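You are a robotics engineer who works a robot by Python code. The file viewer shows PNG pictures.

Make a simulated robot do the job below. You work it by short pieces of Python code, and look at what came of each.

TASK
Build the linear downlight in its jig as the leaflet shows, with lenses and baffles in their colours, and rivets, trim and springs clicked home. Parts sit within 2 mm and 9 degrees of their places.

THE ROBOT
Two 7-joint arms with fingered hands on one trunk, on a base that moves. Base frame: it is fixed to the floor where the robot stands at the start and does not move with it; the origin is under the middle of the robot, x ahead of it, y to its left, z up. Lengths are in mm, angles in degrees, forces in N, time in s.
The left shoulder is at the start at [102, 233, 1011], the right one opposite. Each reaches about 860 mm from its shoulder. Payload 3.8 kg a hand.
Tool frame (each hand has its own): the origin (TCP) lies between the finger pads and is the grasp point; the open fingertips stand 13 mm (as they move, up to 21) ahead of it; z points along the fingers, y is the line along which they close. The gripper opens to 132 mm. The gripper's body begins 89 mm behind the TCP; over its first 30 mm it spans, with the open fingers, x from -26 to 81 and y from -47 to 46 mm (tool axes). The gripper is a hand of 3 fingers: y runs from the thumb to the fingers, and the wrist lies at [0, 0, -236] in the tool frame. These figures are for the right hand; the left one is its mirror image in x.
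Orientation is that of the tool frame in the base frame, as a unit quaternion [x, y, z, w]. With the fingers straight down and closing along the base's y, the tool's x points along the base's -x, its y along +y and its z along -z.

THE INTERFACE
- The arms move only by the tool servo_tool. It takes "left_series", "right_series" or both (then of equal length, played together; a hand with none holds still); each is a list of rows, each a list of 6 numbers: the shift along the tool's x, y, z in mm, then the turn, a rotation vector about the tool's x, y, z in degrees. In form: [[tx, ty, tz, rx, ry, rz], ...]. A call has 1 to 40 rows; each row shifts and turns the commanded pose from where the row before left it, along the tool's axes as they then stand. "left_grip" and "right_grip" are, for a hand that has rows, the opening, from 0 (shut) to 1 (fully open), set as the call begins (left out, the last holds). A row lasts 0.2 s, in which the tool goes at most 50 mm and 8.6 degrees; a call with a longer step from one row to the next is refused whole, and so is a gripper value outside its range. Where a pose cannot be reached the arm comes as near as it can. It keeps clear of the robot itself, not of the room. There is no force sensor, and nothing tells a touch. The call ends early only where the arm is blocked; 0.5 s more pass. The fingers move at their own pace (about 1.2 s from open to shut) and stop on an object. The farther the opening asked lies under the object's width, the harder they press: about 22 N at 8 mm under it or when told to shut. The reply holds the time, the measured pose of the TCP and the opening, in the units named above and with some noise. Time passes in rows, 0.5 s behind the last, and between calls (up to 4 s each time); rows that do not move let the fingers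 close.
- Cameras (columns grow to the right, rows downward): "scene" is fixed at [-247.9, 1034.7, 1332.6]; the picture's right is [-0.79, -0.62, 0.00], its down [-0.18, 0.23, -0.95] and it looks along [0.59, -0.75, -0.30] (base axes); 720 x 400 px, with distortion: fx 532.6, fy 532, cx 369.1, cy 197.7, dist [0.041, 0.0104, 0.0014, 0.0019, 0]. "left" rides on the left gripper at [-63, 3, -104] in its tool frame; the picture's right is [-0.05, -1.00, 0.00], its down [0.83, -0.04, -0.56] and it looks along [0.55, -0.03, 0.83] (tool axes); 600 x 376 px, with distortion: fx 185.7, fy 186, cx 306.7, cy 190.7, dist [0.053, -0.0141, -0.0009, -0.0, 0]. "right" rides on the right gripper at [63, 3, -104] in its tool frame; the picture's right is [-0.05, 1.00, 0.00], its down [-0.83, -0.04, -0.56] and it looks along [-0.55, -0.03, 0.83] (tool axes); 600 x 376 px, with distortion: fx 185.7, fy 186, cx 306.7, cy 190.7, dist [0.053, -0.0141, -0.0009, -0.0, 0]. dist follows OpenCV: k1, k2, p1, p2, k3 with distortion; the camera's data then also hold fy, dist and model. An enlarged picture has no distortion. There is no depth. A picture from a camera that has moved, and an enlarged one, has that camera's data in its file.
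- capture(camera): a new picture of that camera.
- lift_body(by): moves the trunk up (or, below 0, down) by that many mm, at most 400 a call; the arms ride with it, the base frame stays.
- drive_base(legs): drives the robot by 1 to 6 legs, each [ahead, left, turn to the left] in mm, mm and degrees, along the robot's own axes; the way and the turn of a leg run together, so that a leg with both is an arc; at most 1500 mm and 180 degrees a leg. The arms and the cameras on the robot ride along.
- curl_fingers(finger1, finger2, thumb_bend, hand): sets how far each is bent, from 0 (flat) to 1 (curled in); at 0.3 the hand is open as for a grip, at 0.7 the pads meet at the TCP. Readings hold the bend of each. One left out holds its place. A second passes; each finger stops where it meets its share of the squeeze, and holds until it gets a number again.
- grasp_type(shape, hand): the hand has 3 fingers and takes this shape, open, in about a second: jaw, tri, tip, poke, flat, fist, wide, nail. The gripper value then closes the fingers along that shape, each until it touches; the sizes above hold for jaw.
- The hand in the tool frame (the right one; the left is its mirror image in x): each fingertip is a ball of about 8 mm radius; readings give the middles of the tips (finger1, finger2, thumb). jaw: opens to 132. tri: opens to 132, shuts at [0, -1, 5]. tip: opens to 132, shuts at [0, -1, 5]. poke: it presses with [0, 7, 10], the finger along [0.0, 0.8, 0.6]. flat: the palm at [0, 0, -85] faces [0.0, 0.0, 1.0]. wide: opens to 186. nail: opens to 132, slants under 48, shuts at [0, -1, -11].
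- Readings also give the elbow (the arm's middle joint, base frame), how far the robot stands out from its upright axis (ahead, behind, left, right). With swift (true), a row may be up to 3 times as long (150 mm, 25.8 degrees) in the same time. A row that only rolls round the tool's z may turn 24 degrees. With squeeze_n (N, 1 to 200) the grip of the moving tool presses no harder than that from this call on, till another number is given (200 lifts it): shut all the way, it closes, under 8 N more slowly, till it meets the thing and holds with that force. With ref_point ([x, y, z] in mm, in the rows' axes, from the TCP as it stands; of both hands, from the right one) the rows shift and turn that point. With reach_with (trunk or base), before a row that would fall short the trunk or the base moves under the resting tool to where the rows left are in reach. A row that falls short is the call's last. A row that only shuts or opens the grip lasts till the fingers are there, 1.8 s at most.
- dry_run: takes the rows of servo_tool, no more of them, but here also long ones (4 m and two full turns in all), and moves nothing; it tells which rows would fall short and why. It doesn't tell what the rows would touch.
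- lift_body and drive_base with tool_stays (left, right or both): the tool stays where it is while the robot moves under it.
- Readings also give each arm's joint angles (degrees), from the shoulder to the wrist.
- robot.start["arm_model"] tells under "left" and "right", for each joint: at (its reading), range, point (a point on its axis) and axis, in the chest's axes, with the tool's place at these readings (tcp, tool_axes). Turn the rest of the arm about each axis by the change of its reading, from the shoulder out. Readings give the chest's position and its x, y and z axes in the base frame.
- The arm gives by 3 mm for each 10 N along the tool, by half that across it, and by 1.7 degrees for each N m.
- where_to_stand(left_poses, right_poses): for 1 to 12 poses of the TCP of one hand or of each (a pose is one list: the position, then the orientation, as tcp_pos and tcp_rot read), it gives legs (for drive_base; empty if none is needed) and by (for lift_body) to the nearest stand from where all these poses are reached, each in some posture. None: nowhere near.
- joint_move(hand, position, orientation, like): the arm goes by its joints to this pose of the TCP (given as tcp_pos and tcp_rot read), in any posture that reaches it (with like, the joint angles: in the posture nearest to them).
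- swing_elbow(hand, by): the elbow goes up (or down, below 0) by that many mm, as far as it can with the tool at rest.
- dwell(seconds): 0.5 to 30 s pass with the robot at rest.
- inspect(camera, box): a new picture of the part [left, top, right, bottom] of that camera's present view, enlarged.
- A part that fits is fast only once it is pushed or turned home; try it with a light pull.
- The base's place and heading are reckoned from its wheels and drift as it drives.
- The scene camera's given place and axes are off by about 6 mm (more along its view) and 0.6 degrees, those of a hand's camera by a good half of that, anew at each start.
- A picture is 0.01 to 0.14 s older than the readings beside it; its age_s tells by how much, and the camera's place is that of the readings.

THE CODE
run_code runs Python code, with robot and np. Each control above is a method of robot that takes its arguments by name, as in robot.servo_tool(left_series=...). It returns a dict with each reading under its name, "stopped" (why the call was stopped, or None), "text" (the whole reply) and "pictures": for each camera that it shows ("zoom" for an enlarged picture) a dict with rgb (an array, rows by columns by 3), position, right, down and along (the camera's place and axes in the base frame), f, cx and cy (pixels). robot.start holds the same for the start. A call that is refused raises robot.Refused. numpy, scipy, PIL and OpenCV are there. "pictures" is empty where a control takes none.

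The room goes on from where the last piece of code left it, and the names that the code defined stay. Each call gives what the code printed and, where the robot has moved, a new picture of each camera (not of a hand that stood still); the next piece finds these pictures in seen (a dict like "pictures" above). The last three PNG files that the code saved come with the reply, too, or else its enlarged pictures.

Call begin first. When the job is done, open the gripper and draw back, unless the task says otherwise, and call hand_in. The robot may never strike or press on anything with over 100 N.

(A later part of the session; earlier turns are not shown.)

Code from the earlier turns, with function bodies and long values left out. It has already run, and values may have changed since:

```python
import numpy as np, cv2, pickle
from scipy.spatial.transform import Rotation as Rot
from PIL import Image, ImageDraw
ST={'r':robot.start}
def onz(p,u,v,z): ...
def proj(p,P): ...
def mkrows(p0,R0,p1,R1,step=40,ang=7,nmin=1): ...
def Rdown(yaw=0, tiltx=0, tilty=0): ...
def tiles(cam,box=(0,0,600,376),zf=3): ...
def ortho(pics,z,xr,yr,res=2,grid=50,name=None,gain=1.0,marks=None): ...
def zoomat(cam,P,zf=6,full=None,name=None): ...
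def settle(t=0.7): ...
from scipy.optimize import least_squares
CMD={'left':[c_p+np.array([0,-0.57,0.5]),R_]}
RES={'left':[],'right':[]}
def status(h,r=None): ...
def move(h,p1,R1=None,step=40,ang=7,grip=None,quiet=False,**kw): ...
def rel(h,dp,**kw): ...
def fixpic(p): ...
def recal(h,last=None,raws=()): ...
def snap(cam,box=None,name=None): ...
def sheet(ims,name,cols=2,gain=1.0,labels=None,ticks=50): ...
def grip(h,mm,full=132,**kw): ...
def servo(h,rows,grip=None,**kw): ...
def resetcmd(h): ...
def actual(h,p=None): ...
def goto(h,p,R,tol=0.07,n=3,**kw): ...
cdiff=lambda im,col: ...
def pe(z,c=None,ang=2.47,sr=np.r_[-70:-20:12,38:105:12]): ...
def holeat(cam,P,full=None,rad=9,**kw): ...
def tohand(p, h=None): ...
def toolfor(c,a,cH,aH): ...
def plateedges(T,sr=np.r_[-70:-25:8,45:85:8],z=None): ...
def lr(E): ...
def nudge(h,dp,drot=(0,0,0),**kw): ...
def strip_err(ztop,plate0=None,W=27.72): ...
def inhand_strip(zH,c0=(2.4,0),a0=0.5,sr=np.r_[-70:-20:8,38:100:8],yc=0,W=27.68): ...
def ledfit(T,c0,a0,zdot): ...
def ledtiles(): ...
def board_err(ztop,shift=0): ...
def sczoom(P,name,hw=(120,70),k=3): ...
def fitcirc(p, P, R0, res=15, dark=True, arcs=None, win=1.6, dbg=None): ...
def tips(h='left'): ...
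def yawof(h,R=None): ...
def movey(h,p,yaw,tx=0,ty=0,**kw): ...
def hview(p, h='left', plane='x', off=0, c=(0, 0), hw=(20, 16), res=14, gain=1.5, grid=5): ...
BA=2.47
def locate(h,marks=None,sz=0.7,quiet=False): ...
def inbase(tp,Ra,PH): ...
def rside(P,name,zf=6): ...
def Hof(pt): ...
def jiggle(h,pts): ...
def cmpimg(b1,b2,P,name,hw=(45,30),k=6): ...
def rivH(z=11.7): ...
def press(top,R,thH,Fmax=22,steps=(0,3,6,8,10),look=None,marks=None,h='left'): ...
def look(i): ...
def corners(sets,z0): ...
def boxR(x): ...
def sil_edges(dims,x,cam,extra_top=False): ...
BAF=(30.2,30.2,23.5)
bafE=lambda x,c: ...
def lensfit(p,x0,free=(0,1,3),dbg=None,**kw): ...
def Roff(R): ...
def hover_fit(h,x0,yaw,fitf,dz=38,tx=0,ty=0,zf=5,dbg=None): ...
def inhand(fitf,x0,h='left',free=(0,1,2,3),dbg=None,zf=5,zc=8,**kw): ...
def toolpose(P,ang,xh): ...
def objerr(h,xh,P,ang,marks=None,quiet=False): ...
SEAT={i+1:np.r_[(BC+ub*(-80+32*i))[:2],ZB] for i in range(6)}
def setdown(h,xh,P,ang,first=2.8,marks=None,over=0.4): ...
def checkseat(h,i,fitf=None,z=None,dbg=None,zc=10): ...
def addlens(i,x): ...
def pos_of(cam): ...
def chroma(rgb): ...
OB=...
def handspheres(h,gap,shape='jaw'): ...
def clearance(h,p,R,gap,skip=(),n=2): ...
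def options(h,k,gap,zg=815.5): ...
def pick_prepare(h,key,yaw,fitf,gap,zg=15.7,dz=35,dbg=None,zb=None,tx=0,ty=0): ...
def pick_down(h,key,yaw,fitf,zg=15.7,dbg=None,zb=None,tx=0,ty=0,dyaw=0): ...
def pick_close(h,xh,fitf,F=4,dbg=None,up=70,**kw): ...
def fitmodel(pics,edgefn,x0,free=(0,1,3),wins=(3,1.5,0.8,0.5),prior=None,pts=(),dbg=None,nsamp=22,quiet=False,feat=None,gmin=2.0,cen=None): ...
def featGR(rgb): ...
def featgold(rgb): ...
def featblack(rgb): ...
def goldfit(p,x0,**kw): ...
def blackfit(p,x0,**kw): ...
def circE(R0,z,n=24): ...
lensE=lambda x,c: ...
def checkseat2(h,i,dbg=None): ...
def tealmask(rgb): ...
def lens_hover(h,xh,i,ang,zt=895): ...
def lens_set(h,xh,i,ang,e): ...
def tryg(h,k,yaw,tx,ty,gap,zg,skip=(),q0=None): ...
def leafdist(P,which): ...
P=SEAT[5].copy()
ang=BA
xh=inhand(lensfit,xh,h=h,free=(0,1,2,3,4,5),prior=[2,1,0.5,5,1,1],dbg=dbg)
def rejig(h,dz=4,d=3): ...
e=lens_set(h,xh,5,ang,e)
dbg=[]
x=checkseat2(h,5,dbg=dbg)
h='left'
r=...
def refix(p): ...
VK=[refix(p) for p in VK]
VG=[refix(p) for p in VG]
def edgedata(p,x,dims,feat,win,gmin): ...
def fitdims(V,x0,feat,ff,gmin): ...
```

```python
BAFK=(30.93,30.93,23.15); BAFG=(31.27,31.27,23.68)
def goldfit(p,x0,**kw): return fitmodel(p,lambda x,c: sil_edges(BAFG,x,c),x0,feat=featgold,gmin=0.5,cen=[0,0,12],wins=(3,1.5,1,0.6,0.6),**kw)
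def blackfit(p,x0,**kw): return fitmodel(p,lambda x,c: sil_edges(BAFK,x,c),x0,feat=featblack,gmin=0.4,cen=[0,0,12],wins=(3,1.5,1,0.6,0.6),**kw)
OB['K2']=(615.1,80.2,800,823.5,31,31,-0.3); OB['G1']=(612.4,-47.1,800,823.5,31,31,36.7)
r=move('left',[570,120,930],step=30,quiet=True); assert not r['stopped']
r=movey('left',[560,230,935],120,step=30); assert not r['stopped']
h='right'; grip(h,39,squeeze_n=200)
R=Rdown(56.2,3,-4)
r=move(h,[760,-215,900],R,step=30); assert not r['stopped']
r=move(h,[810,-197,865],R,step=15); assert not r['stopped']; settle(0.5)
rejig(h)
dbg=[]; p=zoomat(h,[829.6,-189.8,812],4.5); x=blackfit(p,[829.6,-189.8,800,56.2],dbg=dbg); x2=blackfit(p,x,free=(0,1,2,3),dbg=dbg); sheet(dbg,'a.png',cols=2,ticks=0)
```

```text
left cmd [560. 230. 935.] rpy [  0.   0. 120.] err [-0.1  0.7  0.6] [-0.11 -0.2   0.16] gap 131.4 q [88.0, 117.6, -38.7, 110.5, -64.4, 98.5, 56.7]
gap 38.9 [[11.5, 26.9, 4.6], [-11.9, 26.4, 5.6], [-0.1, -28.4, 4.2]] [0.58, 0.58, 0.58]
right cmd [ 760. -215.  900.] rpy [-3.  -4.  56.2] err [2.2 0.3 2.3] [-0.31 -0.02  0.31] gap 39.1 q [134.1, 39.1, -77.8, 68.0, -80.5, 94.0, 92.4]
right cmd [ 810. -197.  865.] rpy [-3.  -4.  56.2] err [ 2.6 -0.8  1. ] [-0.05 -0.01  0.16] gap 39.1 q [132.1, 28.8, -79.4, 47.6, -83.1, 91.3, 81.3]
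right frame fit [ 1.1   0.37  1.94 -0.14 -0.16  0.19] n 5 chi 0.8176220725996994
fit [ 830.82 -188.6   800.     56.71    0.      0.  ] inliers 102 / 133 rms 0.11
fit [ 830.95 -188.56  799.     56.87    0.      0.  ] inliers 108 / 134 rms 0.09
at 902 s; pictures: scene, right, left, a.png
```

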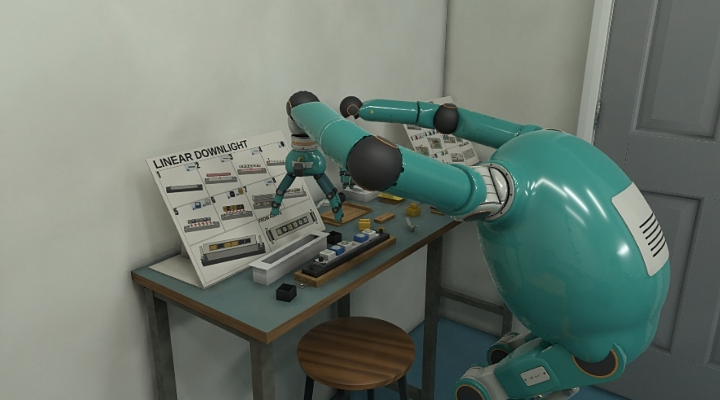

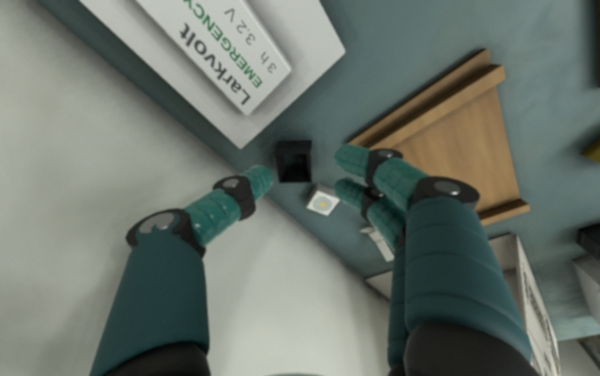

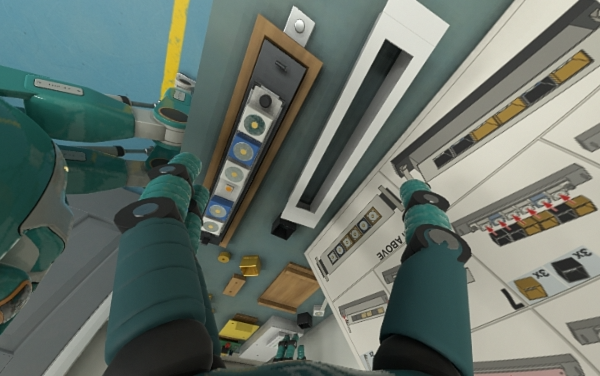

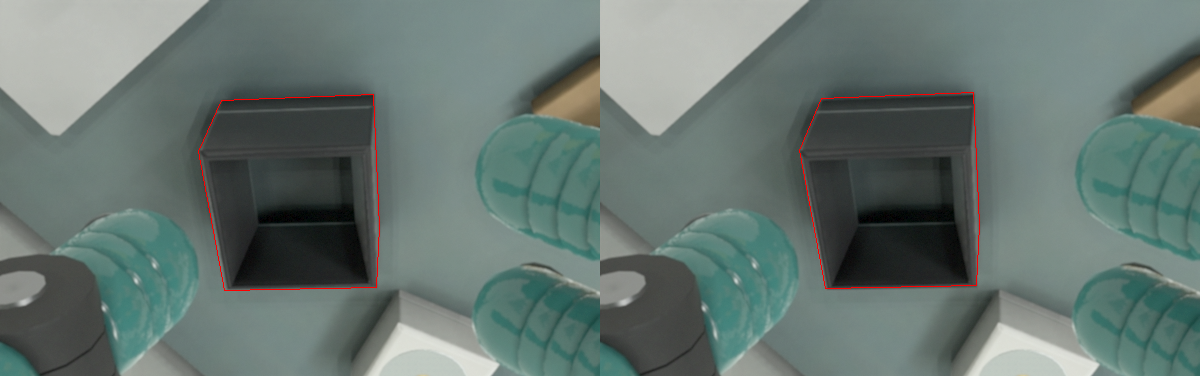

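```python
OB['K3']=(x[0],x[1],800,823.5,31,31,x[3])
tryg('right','K3',56.7,0,-5,39,820)
R=Rdown(56.7,0,-5)
r=move(h,[x[0]-2,x[1]-1,852],R,step=8); assert not r['stopped']; settle(0.5)
dbg=[]; p=zoomat(h,[x[0],x[1],812],4.5); x=blackfit(p,x); OB['K3']=(x[0],x[1],800,823.5,31,31,x[3])
def pick_down2(h,key,yaw,fitf,zg=19,dbg=None,tx=0,ty=0,pre=22,zb=800.,zc=12):
    cx,cy,_,_,_,_,ang=OB[key]; yaw=ang+90*np.round((yaw-ang)/90)
    R=Rdown(yaw,tx,ty); pg=np.array([cx,cy,zb+zg-4.6])-R.apply([0,0,4.6])-Roff(Rdown(yaw)).apply([0.3,0,0])
    print('clearance',clearance(h,pg,R,ST['r'][h+'_finger_gap'],skip=(key,),n=3))
    r=move(h,pg+[0,0,pre],R,step=10,quiet=True)
    if r['stopped']: raise RuntimeError('stopped')
    settle(0.5); p=zoomat(h,[cx,cy,zb+zc],4); x=fitf(p,[cx,cy,zb,ang],free=(0,1,2,3),prior=[5,5,0.7,10,3,3])
    tp,Ra=actual(h); corr=x[:3]-[cx,cy,zb]-(tp-CMD[h][0]); print('correction',corr)
    if np.abs(corr).max()>3.5: raise RuntimeError('large correction')
    move(h,pg+corr+[0,0,pre],quiet=True)
    r=move(h,pg+corr,step=5); settle(0.5)
    p=zoomat(h,[cx,cy,zb+zc],4); x=fitf(p,[cx,cy,zb,ang],free=(0,1,2,3),dbg=dbg,prior=[5,5,0.7,10,3,3]); tp,Ra=actual(h)
    rel_=Roff(Ra).inv()*Rot.from_euler('z',x[3],degrees=True); k=np.round(rel_.as_euler('zyx',degrees=True)[0]/90)
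    rel_=rel_*Rot.from_euler('z',-90*k,degrees=True); yw=rel_.as_euler('ZYX',degrees=True)[0]; tl=np.degrees((Rot.from_euler('z',-yw,degrees=True)*rel_).as_rotvec())
    xh=np.r_[Roff(Ra).inv().apply(x[:3]-tp),yw,tl[0],tl[1]]; print('in hand before closing',xh); return xh
xk=pick_down2(h,'K3',56.7,blackfit,zg=20,dbg=dbg,ty=-5); sheet(dbg,'a.png',cols=1,ticks=0); tips(h)
```

```text
right K3 yaw 56.7 0 -5 zdir [ 0.05  0.07 -1.  ] [(6.6, 'wall'), (10.0, 'rack'), (11.7, 'W3'), (12.2, 'rail')] ik 0.0 [128.  23. -79.  35. -83.  88.  73.]
right cmd [ 828.82 -189.6   852.  ] rpy [ 0.  -5.  56.7] err [ 1.28  0.6  -1.5 ] [-0.05  0.15  0.08] gap 39.1 q [131.2, 22.0, -78.5, 31.7, -81.9, 91.2, 71.7]
fit [ 830.26 -188.47  800.     56.74    0.      0.  ] inliers 109 / 135 rms 0.10
clearance [(7.4, 'wall'), (9.4, 'rack'), (11.8, 'rail')]
fit [ 830.84 -188.77  799.11   56.32    0.      0.  ] inliers 121 / 134 rms 0.09
correction [ 0.56 -0.58 -1.06]
right cmd [ 830.35 -189.22  818.92] rpy [ 0.   -5.   56.74] err [-1.15 -0.28 -0.12] [-0.05  0.15  0.03] gap 39.1 q [128.2, 22.4, -79.2, 34.4, -82.7, 88.1, 73.0]
fit [ 831.05 -188.36  799.17   56.03    0.      0.  ] inliers 91 / 126 rms 0.10
in hand before closing [  0.18  -0.53 -19.92  -0.58  -4.94  -0.07]
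  t 907.8 gap 39.1 [[11.5, 26.9, 4.6], [-11.8, 26.8, 4.8], [-0.1, -28.4, 4.2]] [0.58, 0.58, 0.58] tcp [829.2, -189.6, 818.9]
at 908 s; pictures: scene, right, a.png
```

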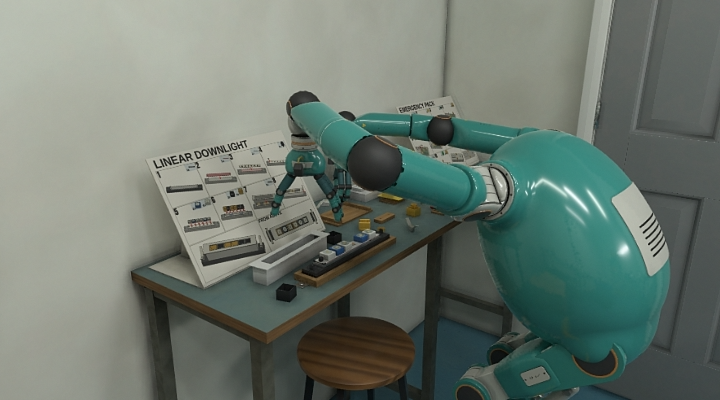

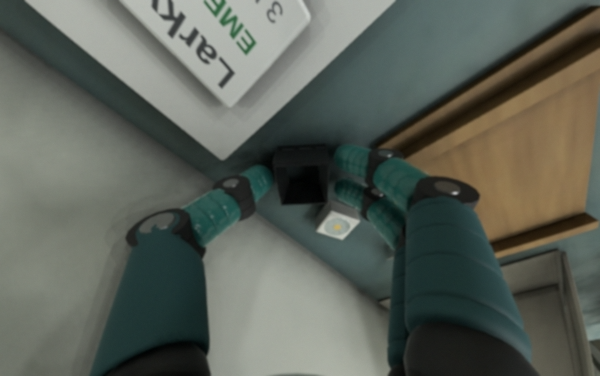

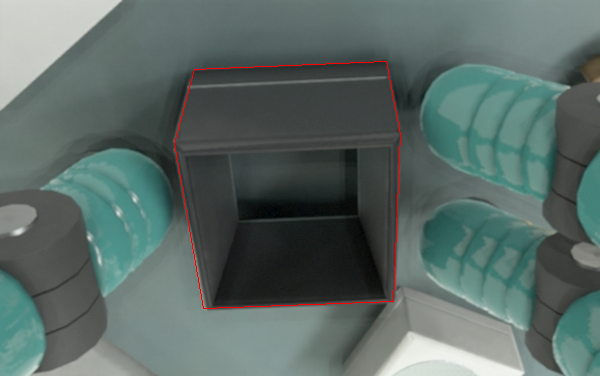

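```python
grip(h,0,squeeze_n=4); settle(0.7)
rel(h,[0,0,8],step=4,quiet=True); rel(h,[-4,-2,25],step=8,quiet=True); r=rel(h,[-40,-15,35],step=15); settle(0.5); tips(h)
r=move(h,[650,-290,915],Rdown(60,0,-5),step=25); settle(0.5)
dbg=[]; xk2=inhand(blackfit,xk,h=h,free=(0,1,2,3,4,5),dbg=dbg,zf=4,zc=12,prior=[2,1,0.5,5,1.5,1.5]); sheet(dbg,'a.png',cols=1,ticks=0)
```

```text
gap 27.8 [[11.9, 21.7, 5.1], [-12.4, 21.4, 5.3], [0.2, -23.3, 3.5]] [0.62, 0.62, 0.61]
right cmd [ 786.35 -206.22  886.92] rpy [ 0.   -5.   56.74] err [-0.65  0.12 -0.42] [0.01 0.05 0.03] gap 27.3 q [132.1, 35.1, -76.9, 57.6, -80.2, 92.9, 85.4]
  t 913.5 gap 27.3 [[12.1, 21.2, 5.3], [-12.5, 21.5, 5.2], [0.2, -23.3, 3.5]] [0.62, 0.62, 0.61] tcp [786.0, -206.1, 886.2]
right cmd [ 650. -290.  915.] rpy [ 0. -5. 60.] err [ 1.  -0.1  0.2] [ 0.33  0.17 -0.18] gap 28.4 q [131.0, 62.0, -72.0, 103.8, -73.0, 93.1, 103.0]
fit [  0.38  -0.87 -19.76  -0.54  -7.83  -0.26] inliers 92 / 103 rms 0.09
at 916 s; pictures: scene, right, a.png
```

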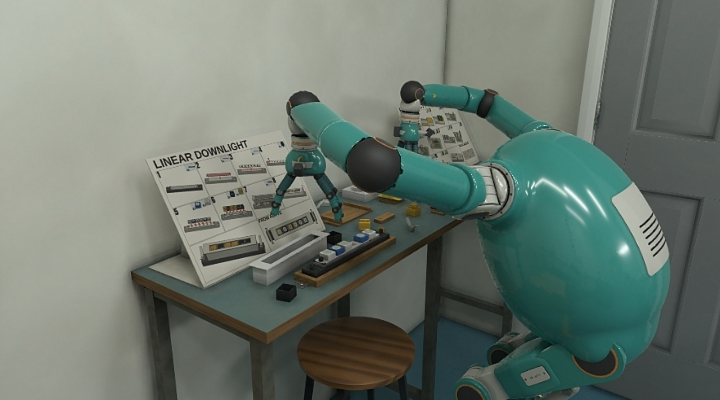

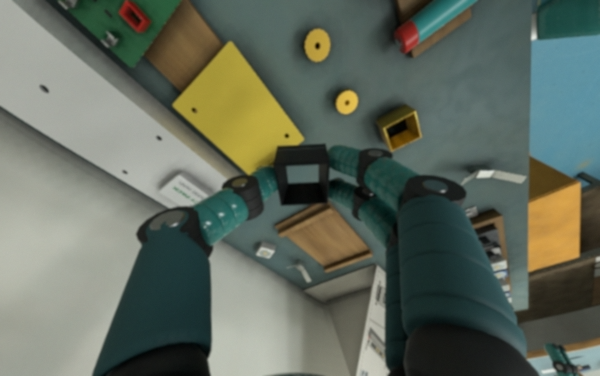

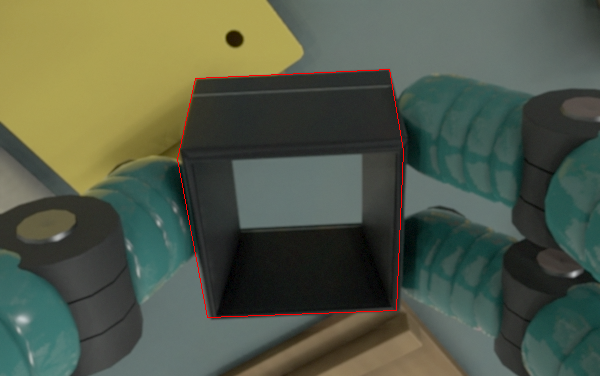

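```python
xk=xk2.copy(); OB.pop('K3'); OB.pop('W4'); OB.pop('B2'); OB.pop('B1')
r=move('right',[570,-430,925],Rdown(80,0,-5),step=25,quiet=True); assert not r['stopped']
h='left'; grip(h,34,squeeze_n=200)
r=movey(h,[600,20,930],150,step=35,quiet=True); assert not r['stopped']
r=move(h,[745,-120,900],Rdown(180,0,2),step=30); assert not r['stopped']
r=move(h,[815,-135,865],Rdown(195,0,4),step=15); assert not r['stopped']; settle(0.5)
rejig(h)
dbg=[]; p=zoomat(h,[836.7,-135,810],4.5); x=lensfit(p,[836.7,-135.2,800,27],dbg=dbg); OB['W3']=(x[0],x[1],800,814,26,26,x[3]); sheet(dbg,'a.png',cols=1,ticks=0)
tryg('left','W3',207,0,4,34,815.9); tryg('left','W3',207,0,5,34,815.9)
```

```text
gap 33.2 [[-11.2, 24.1, 6.1], [12.7, 23.7, 4.3], [0.7, -26.8, 3.9]] [0.6, 0.6, 0.6]
left cmd [ 745. -120.  900.] rpy [  0.   2. 180.] err [-0.8  0.   1.1] [ 0.23 -0.06  0.12] gap 33.5 q [128.7, 48.7, -71.5, 77.8, -82.2, 99.8, 149.2]
left cmd [ 815. -135.  865.] rpy [   0.    4. -165.] err [-0.5  1.8  2.2] [-0.06 -0.05  0.06] gap 33.5 q [128.3, 37.7, -75.0, 55.5, -87.8, 95.5, 151.4]
left frame fit [-0.    0.67  1.63  0.03 -0.18 -0.1 ] n 5 chi 0.8416604847166728
fit [ 838.29 -133.67  800.     28.12    0.      0.  ] inliers 106 / 106 rms 0.03
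left W3 yaw 207 0 4 zdir [ 0.06  0.03 -1.  ] [(2.7, 'S2'), (6.4, 'wall'), (33.5, 'rack'), (34.6, 'case')] ik 0.0 [125.  32. -77.  45. -90.  92. 157.]
left W3 yaw 207 0 5 zdir [ 0.08  0.04 -1.  ] [(2.9, 'S2'), (7.2, 'wall'), (33.4, 'rack'), (34.2, 'case')] ik 0.0 [125.  33. -77.  47. -90.  91. 159.]
at 930 s; pictures: scene, right, left, a.png
```

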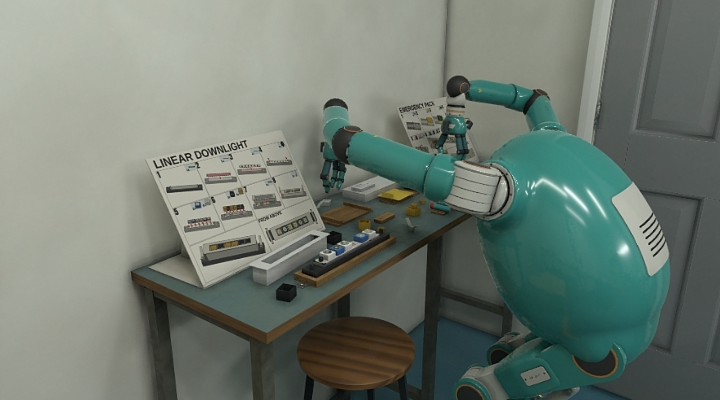

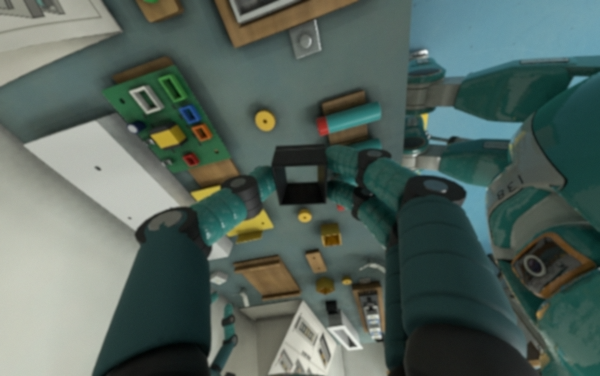

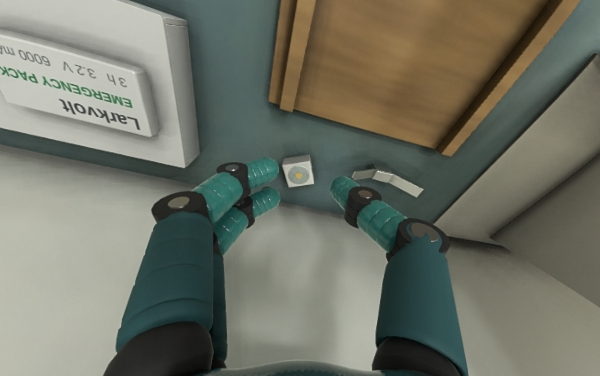

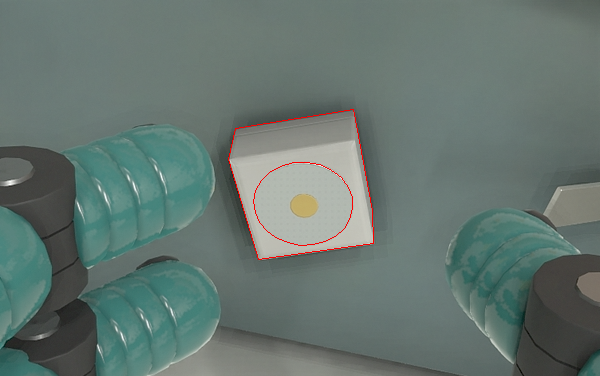

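```python
r=move(h,[835,-134.5,850],Rdown(207,0,4),step=8); assert not r['stopped']; settle(0.5)
p=zoomat(h,[838,-133.7,810],4.5); x=lensfit(p,[838,-133.7,800,28]); OB['W3']=(x[0],x[1],800,814,26,26,x[3])
dbg=[]; xh=pick_down(h,'W3',207,lensfit,dbg=dbg,ty=4,zg=15.9,dyaw=-1); sheet(dbg,'a.png',cols=1,ticks=0); tips(h)
```

```text
left cmd [ 835.  -134.5  850. ] rpy [   0.    4. -153.] err [-1.2 -0.8 -1.1] [-0.04  0.1  -0.04] gap 33.5 q [127.9, 32.7, -76.2, 45.1, -88.8, 94.6, 157.6]
fit [ 838.86 -133.65  800.     27.96    0.      0.  ] inliers 116 / 122 rms 0.09
clearance [(3.1, 'S2'), (5.4, 'wall')]
fit [ 838.55 -133.42  800.47   27.95    0.      0.  ] inliers 163 / 164 rms 0.06
correction [-0.21  0.29  0.51]
left cmd [ 838.88 -133.8   816.41] rpy [   0.      4.   -153.04] err [-0.08 -0.2  -0.91] [-0.04  0.1  -0.  ] gap 33.5 q [125.1, 32.0, -76.9, 44.9, -89.8, 91.6, 157.5]
fit [ 838.13 -133.29  800.56   28.02    0.      0.  ] inliers 170 / 170 rms 0.06
in hand before closing [  0.92   1.23 -15.68   1.02   3.86  -0.08]
  t 934.9 gap 33.5 [[-11.7, 24.6, 4.4], [12.0, 25.3, 5.4], [0.7, -26.8, 3.9]] [0.6, 0.6, 0.6] tcp [838.6, -134.1, 815.4]
at 935 s; pictures: scene, left, a.png
```

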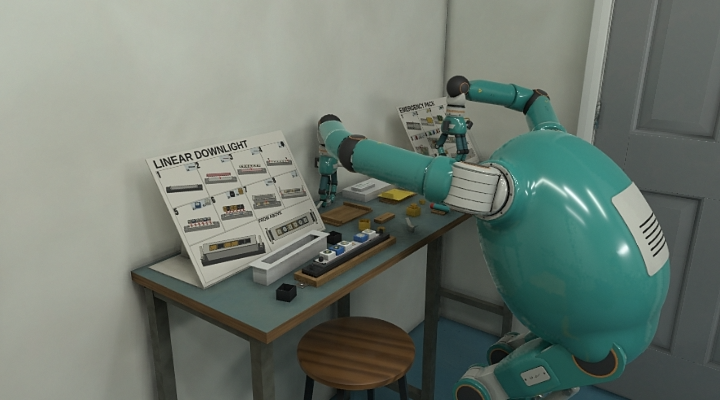

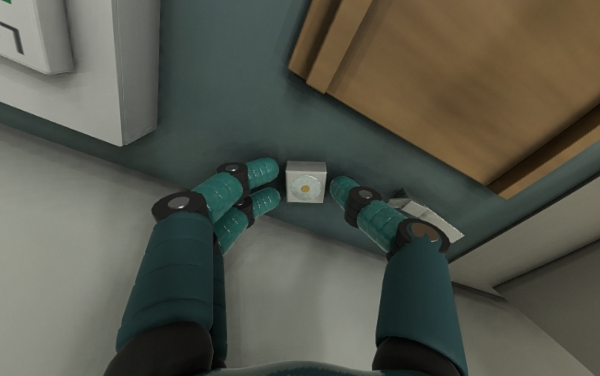

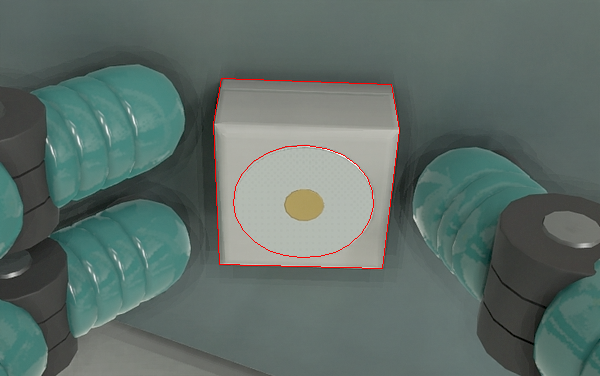

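```python
grip(h,0,squeeze_n=4); settle(0.7)
rel(h,[0,0,8],step=4,quiet=True); rel(h,[-2,0,27],step=8,quiet=True)
r=move(h,[800,-125,885],Rdown(190,0,4),step=15); assert not r['stopped']
r=move(h,[700,-80,910],Rdown(160,0,4),step=25,quiet=True); assert not r['stopped']
r=move(h,[575,40,900],Rdown(92,0,4),step=25); assert not r['stopped']; settle(0.5)
x0=xh.copy(); x0[0]=0.3; x0[3]=0
dbg=[]; xh=inhand(lensfit,x0,h=h,free=(0,1,2,3,4,5),dbg=dbg,prior=[2,1,0.5,5,1.5,1.5]); sheet(dbg,'a.png',cols=1,ticks=0); tips(h)
```

```text
gap 20.8 [[-11.7, 19.0, 6.3], [12.1, 19.4, 5.6], [0.2, -20.3, 4.6]] [0.63, 0.63, 0.63]
left cmd [ 800. -125.  885.] rpy [   0.    4. -170.] err [-0.6 -0.7  0.1] [-0.25  0.06  0.33] gap 21.0 q [128.9, 41.7, -73.6, 61.9, -86.4, 97.3, 149.6]
left cmd [575.  40. 900.] rpy [ 0.  4. 92.] err [-1.5 -1.1  0.7] [-0.05  0.08  0.35] gap 20.9 q [111.4, 90.1, -54.2, 123.9, -68.3, 96.6, 66.8]
fit [  0.77   1.19 -15.82   0.21   4.6    1.21] inliers 116 / 135 rms 0.08
  t 944.5 gap 20.9 [[-12.3, 18.0, 5.4], [11.7, 18.2, 4.8], [0.7, -20.9, 4.8]] [0.64, 0.64, 0.64] tcp [573.5, 39.2, 900.7]
at 944 s; pictures: scene, left, a.png
```

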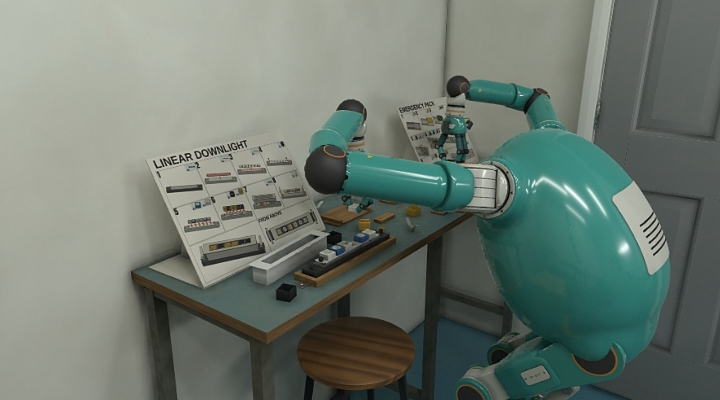

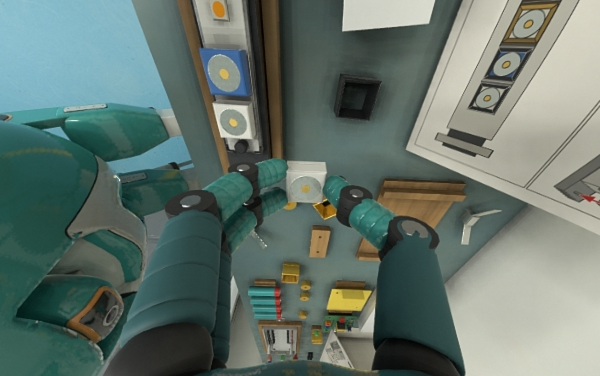

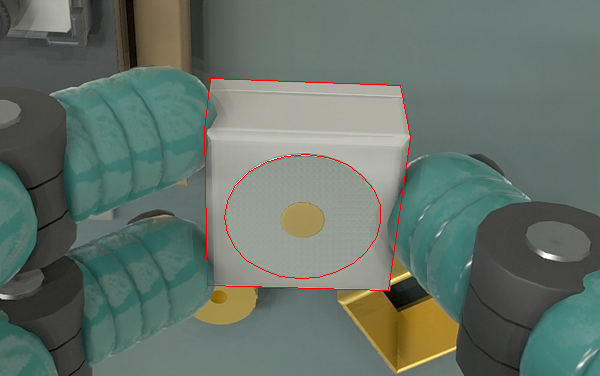

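```python
OB.pop('W3')
P=SEAT[4].copy(); ang=BA
p,R=toolpose(P,ang,xh)
r=move(h,p+[0,0,45],R,step=20); assert not r['stopped']
r=move(h,p+[0,0,26],R,step=10); settle(0.5)
rejig(h)
e,er=objerr(h,xh,P,ang)
nudge(h,[-e[0],-e[1],-e[2]+17],drot=-er*[1,1,0.5],step=6); settle(0.5)
e,er=objerr(h,xh,P,ang)
dbg=[]; xh2=inhand(lensfit,xh,h=h,free=(0,1,2,3),dbg=dbg,prior=[2,1,0.5,5,1.5,1.5]); sheet(dbg,'a.png',cols=1,ticks=0)
```

```text
left cmd [510.78 123.15 895.6 ] rpy [-1.23  4.59 92.21] err [-2.18 -1.95 -1.3 ] [-0.06  0.27  0.25] gap 20.9 q [104.0, 117.0, -53.4, 133.8, -61.5, 87.1, 49.6]
left cmd [510.78 123.15 876.6 ] rpy [-1.23  4.59 92.21] err [-2.38 -0.95  0.3 ] [-0.06  0.27  0.25] gap 20.9 q [101.9, 117.4, -55.0, 135.3, -63.8, 83.9, 49.5]
left frame fit [-1.73 -1.51  0.4  -0.06  0.23  0.29] n 5 chi 0.6652326450988307
locate left ['D3', 'D2', 'D6'] shift [-0.21  0.1  -0.1 ] res 0.18 true-cmd [-0.07  0.16 -0.32]
  object - target [-1.86 -1.37 26.08] rot [-0.08  0.21  0.28]
locate left ['D3', 'D2', 'D6', 'D5'] shift [-0.6  -0.2   0.14] res 0.17 true-cmd [-0.55 -0.31  0.18]
  object - target [-0.48 -0.46 17.51] rot [-0.08  0.21  0.39]
fit [  0.33   1.45 -15.47   0.02   4.6    1.21] inliers 128 / 143 rms 0.12
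at 953 s; pictures: scene, left, a.png
```

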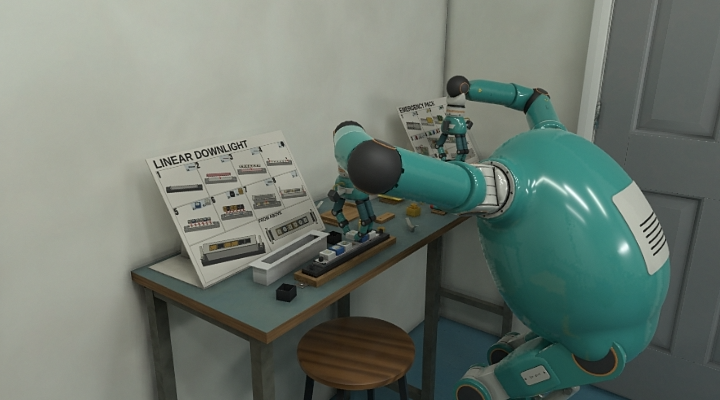

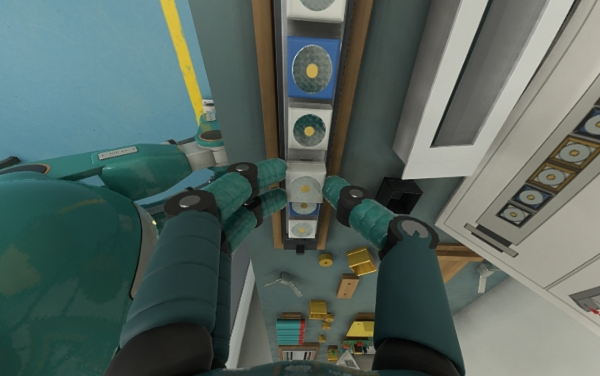

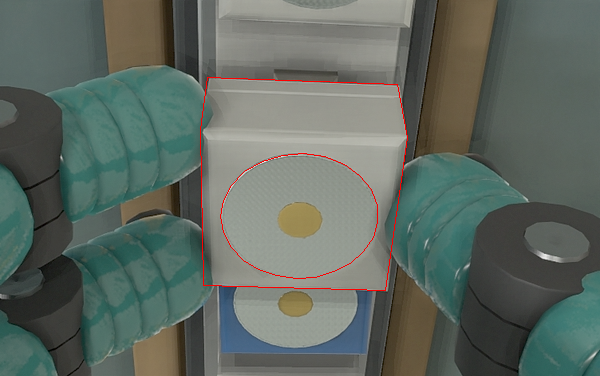

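```python
xh=xh2; e,er=objerr(h,xh,P,ang,quiet=True)
e=lens_set(h,xh,4,ang,e)
if e[2]>0.2:
    nudge(h,[0,0,-e[2]-0.3]); settle(0.5); objerr(h,xh,P,ang,quiet=True)
grip(h,33); settle(0.5); rel(h,[0,0,25],step=6,quiet=True); settle(0.5)
dbg=[]; x=checkseat(h,4,dbg=dbg); x=checkseat2(h,4,dbg=dbg); sheet(dbg,'a.png',cols=2,ticks=0)
```

```text
object - target [-0.94 -0.2  17.83] rot [-0.08  0.19  0.19]
  object - target [-0.51  0.05  6.68] rot [-0.12  0.28  0.12]
  object - target [0.88 0.02 2.87] rot [-0.07  0.26  0.06]
  object - target [-0.59  0.22  1.82] rot [-0.12  0.26  0.07]
  object - target [-0.44  0.19  0.48] rot [-0.07  0.21  0.15]
  t 958.1 gap 19.8 [[-12.5, 17.0, 5.6], [12.0, 16.7, 5.7], [-0.3, -17.6, 3.8]] [0.65, 0.65, 0.64] tcp [511.6, 123.8, 850.1]
fit [  0.22   0.62 -16.34  -0.99   4.6    1.21] inliers 94 / 130 rms 0.10
  object - target [-0.39  0.22 -0.11] rot [-0.06  0.22  0.16]
gap 33.5 [[-12.5, 23.9, 5.3], [11.7, 24.0, 4.7], [0.2, -25.4, 4.1]] [0.6, 0.6, 0.6]
seat 4 offset [-0.38  0.18  0.42] yaw 0.78
seat 4 offset (z fixed) [-0.36 -0.1   0.  ] yaw 0.77
at 963 s; pictures: scene, right, left, a.png
```

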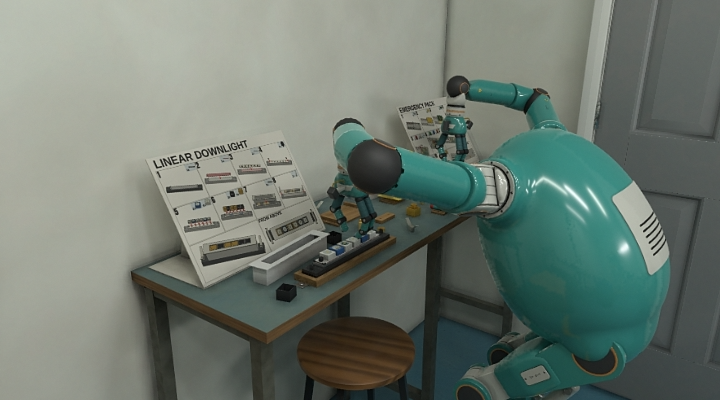

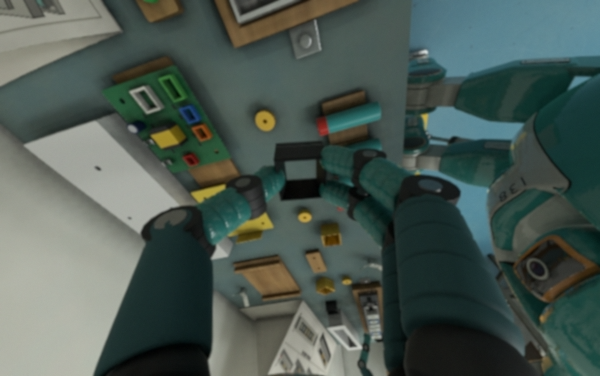

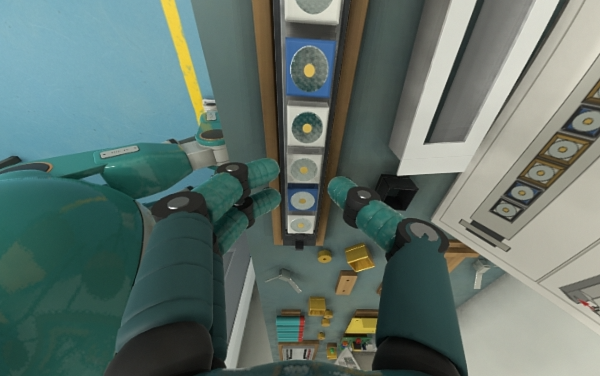

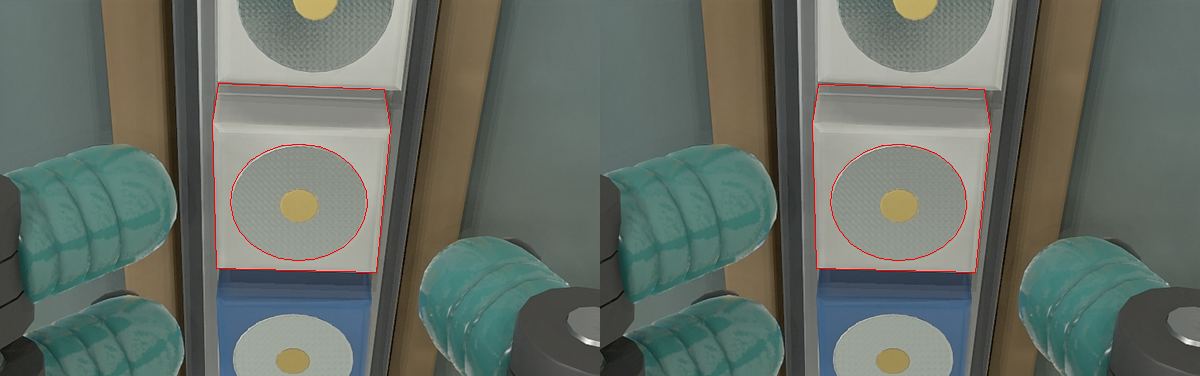

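```python
addlens(4,x)
tips('right')
dbg=[]; xk3=inhand(blackfit,xk,h='right',free=(0,1,2,3,4,5),dbg=dbg,zf=4,zc=12,prior=[2,3,3,5,10,5]); sheet(dbg,'a.png',cols=1,ticks=0)
sczoom(CMD['right'][0],'b.png');
```

```text
t 962.6 gap 24.1 [[12.1, 19.1, 5.4], [-12.5, 18.4, 4.8], [0.3, -19.7, 3.7]] [0.64, 0.64, 0.62] tcp [570.6, -430.1, 924.9]
fit [  2.09  -0.7  -26.05  -0.51  -8.61  -3.03] inliers 81 / 82 rms 0.08
at 963 s; pictures: a.png, b.png
```

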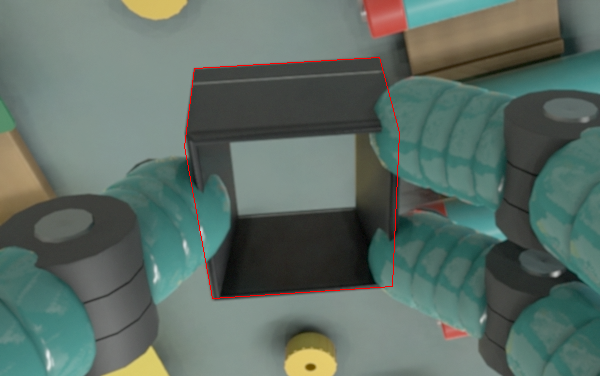

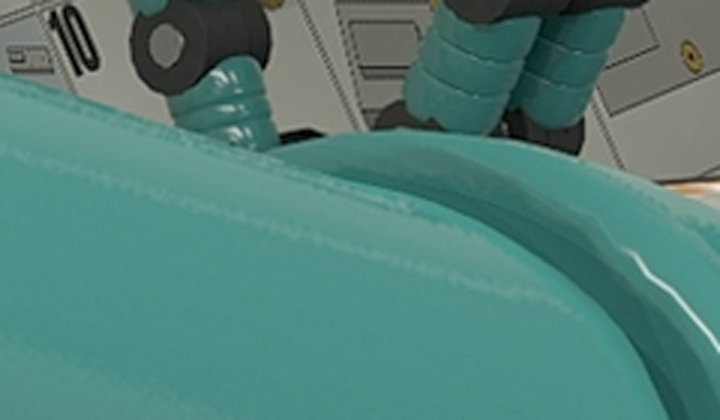

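```python
T=tiles('right',box=(150,0,450,280),zf=3)
ortho(T,800,(470,700),(-520,-180),res=3,grid=20,name='a.png',gain=1.3,marks=[(570,-430)])
```

```text
at 963 s; pictures: a.png
```

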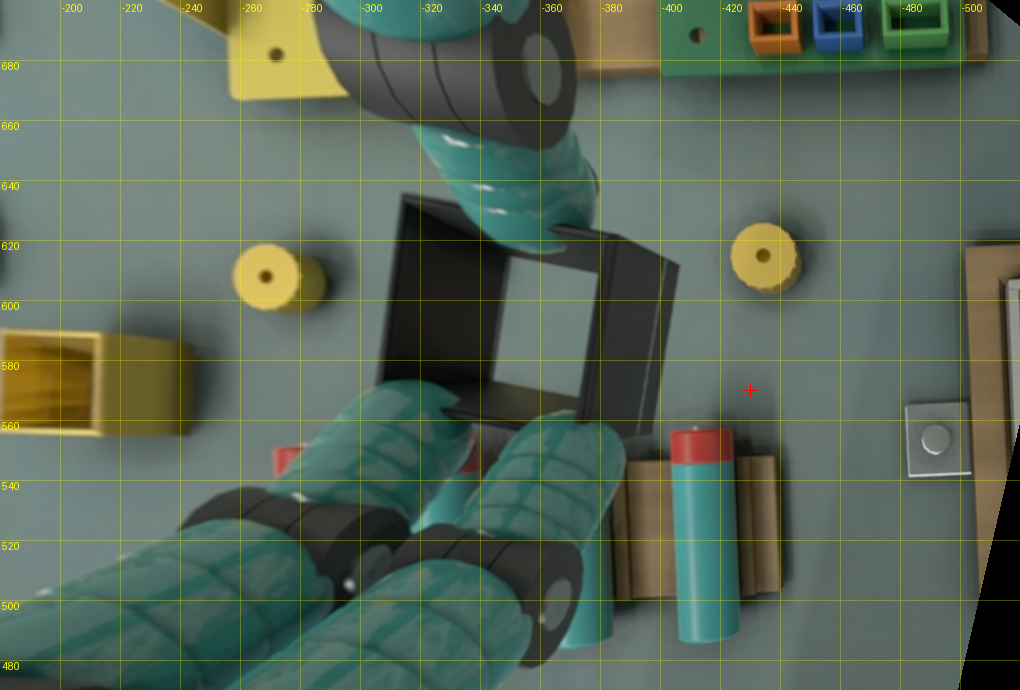

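```python
h='right'
xs=xk3.copy(); xs[4]=-7; xs[5]=-2
p,R=toolpose([612,-358,800],-10,xs)
rows=mkrows(CMD[h][0],CMD[h][1],p+[0,0,35],R,30,5)+mkrows(p+[0,0,35],R,p+[0,0,8],R,14,5)+mkrows(p+[0,0,8],R,p+[0,0,1.0],R,4,5)
r=servo(h,rows); status(h); tips(h)
dbg=[]; xk4=inhand(blackfit,xk3,h='right',free=(0,1,2,3,4,5),dbg=dbg,zf=4,zc=12,prior=[2,3,3,5,10,5]); sheet(dbg,'a.png',cols=1,ticks=0)
tp,Ra=actual(h); b=inbase(tp,Ra,xk4[:3]); print('bottom',b)
if b[2]>800.3: nudge(h,[0,0,max(-3,800-b[2])])
grip(h,39)
```

```text
right cmd [ 610.39 -360.26  827.  ] rpy [ 1.95 -7.02 80.39] err [ 0.21 -1.14  0.9 ] [-0.01  0.12 -0.1 ] gap 24.1 q [115.4, 76.3, -70.8, 118.7, -76.9, 83.8, 78.6]
  t 964.7 gap 24.1 [[11.3, 18.5, 5.5], [-12.5, 18.4, 4.8], [0.3, -19.7, 3.7]] [0.64, 0.64, 0.62] tcp [610.6, -361.4, 827.9]
fit [  2.71  -1.65 -18.52  -5.07 -37.93  -3.88] inliers 65 / 77 rms 0.10
bottom [ 612.46 -360.02  808.57]
gap 39.0 [[11.7, 26.8, 5.1], [-11.5, 27.2, 4.4], [-0.5, -28.3, 4.1]] [0.59, 0.58, 0.58]
at 966 s; pictures: scene, right, a.png
```

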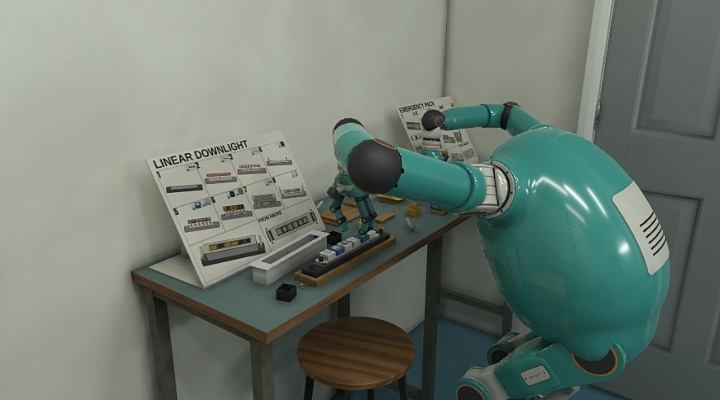

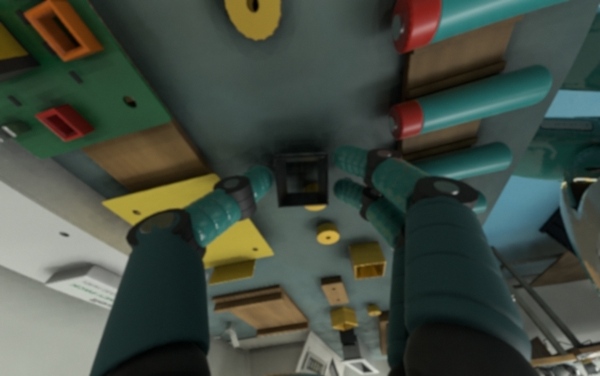

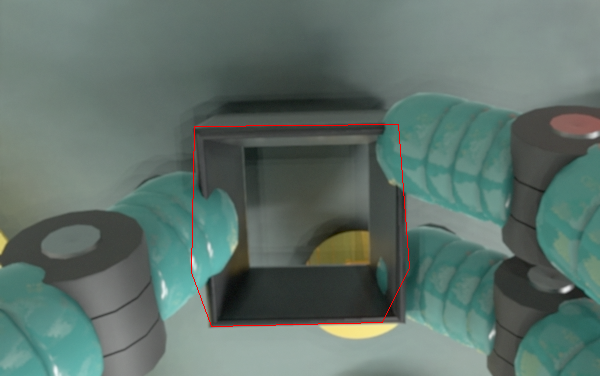

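```python
settle(0.5); tips(h)
p=zoomat(h,[612,-358,812],4); Image.fromarray((255*(p['rgb']/255.)**(1/1.5)).astype(np.uint8)).resize((1200,752),Image.BICUBIC).save('a.png')
sczoom([612,-358,812],'b.png');
dbg=[]; xb=blackfit(p,[612,-360,808,-13,-31,0],free=(0,1,2,3,4,5),dbg=dbg,prior=[3,3,3,5,10,5]); sheet(dbg,'c.png',cols=1,ticks=0)
```

```text
t 966.9 gap 39.2 [[11.7, 26.8, 5.1], [-11.5, 27.2, 4.4], [-0.5, -28.3, 4.1]] [0.59, 0.58, 0.58] tcp [611.8, -360.7, 823.3]
fit [ 609.71 -360.63  809.58   -5.73  -30.61    4.35] inliers 77 / 106 rms 0.10
at 967 s; pictures: scene, a.png, b.png, c.png
```

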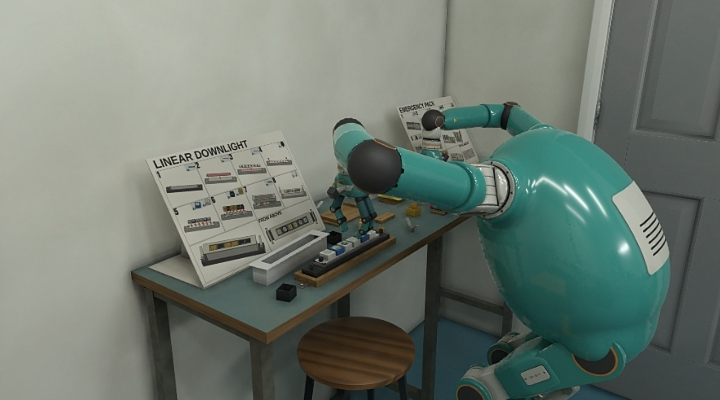

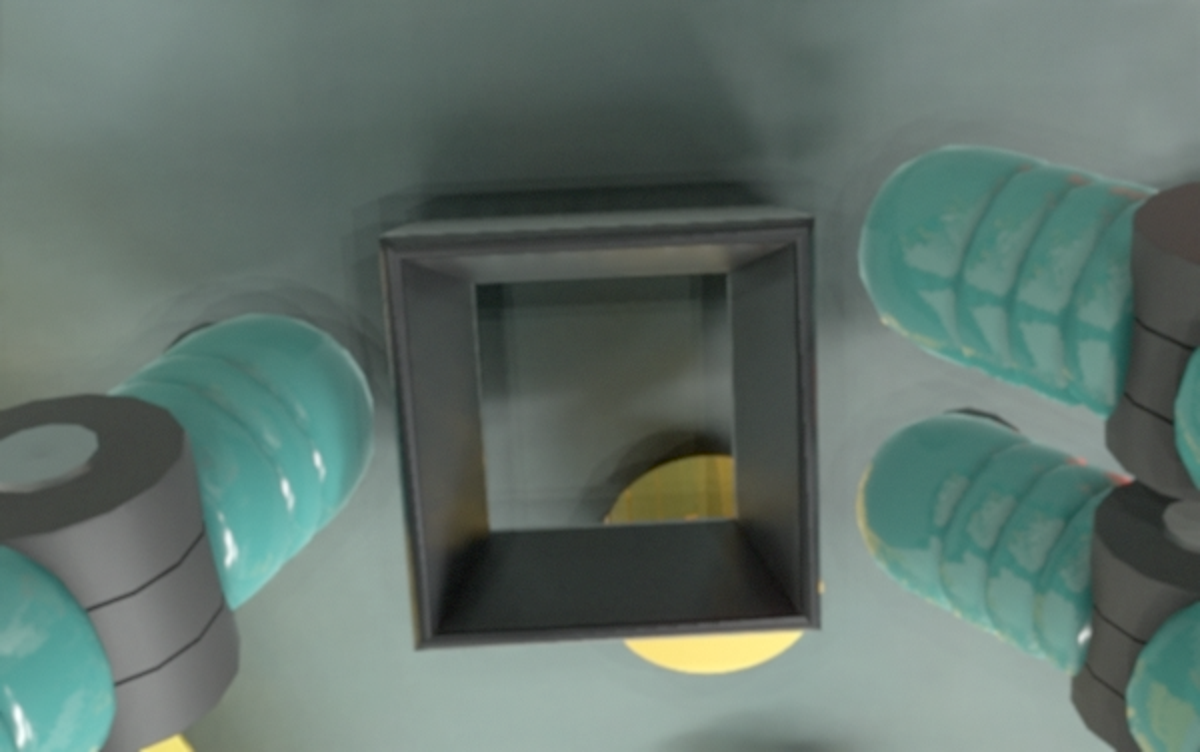

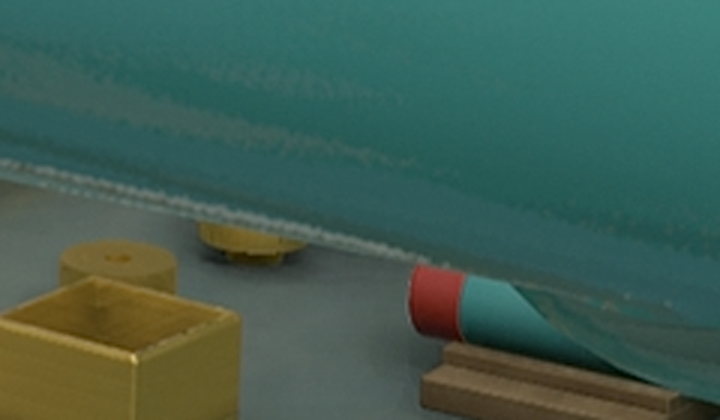

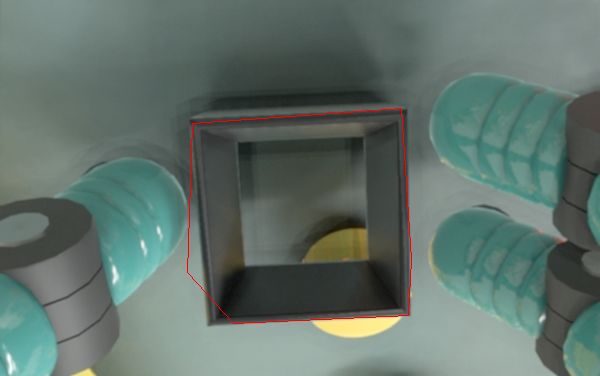

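```python
U=np.array([(381,238),(814,216),(820,629),(416,650),(474,284),(728,273),(738,520),(490,532)],float)/2-0.25
def bpts(a,hh,b,zl): return np.array([[a,-a,hh],[-a,-a,hh],[-a,a,hh],[a,a,hh],[b,-b,zl],[-b,-b,zl],[-b,b,zl],[b,b,zl]])
def res(v):
    M=bpts(15.4,23.0,v[6],v[7]); W=v[:3]+boxR(v).apply(M)
    return np.r_[(proj(p,W)-U).ravel(),(v[6]-10.3)*3,(v[7]-5.5)*1]
s=least_squares(res,[612,-360,806,-10,23,0,10.3,5.5]); xb=s.x[:6]; print(s.x,np.round(s.fun,1))
print('bottom corners',xb[:3]+boxR(xb).apply([[15.5,-15.5,0],[-15.5,-15.5,0],[-15.5,15.5,0],[15.5,15.5,0]]))
print('knob',onz(p,353,300,812))
```

```text
[ 612.44 -351.83  806.79  -10.84   27.55    0.05   10.6     5.87] [ 0.1 -0.4 -0.4  0.4  0.5  0.1 -0.1  0.1 -0.1  0.1  0.3 -0.4 -0.7 -0.   0.6  0.1  0.9  0.4]
bottom corners [[ 625.08 -368.24  799.61]
 [ 594.63 -362.42  799.63]
 [ 599.81 -335.42  813.97]
 [ 630.26 -341.25  813.95]]
knob [ 608.14 -329.77  812.  ]
at 967 s; pictures: none, as the robot has not moved
```

```python
T2=tiles('right',box=(370,0,520,200),zf=4)
ims=[]
for T_ in (T2,T):
    ortho(T_,817,(500,590),(-440,-300),res=5,grid=10,name='tmp.png',gain=1.2); ims.append(np.array(Image.open('tmp.png')))
sheet(ims,'a.png',ticks=0,cols=1)
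print(T2[0]['position'],T[0]['position'])
```

```text
[ 597.36 -428.3   914.59] [ 553.34 -493.87 1018.17]
at 967 s; pictures: tmp.png, a.png
```

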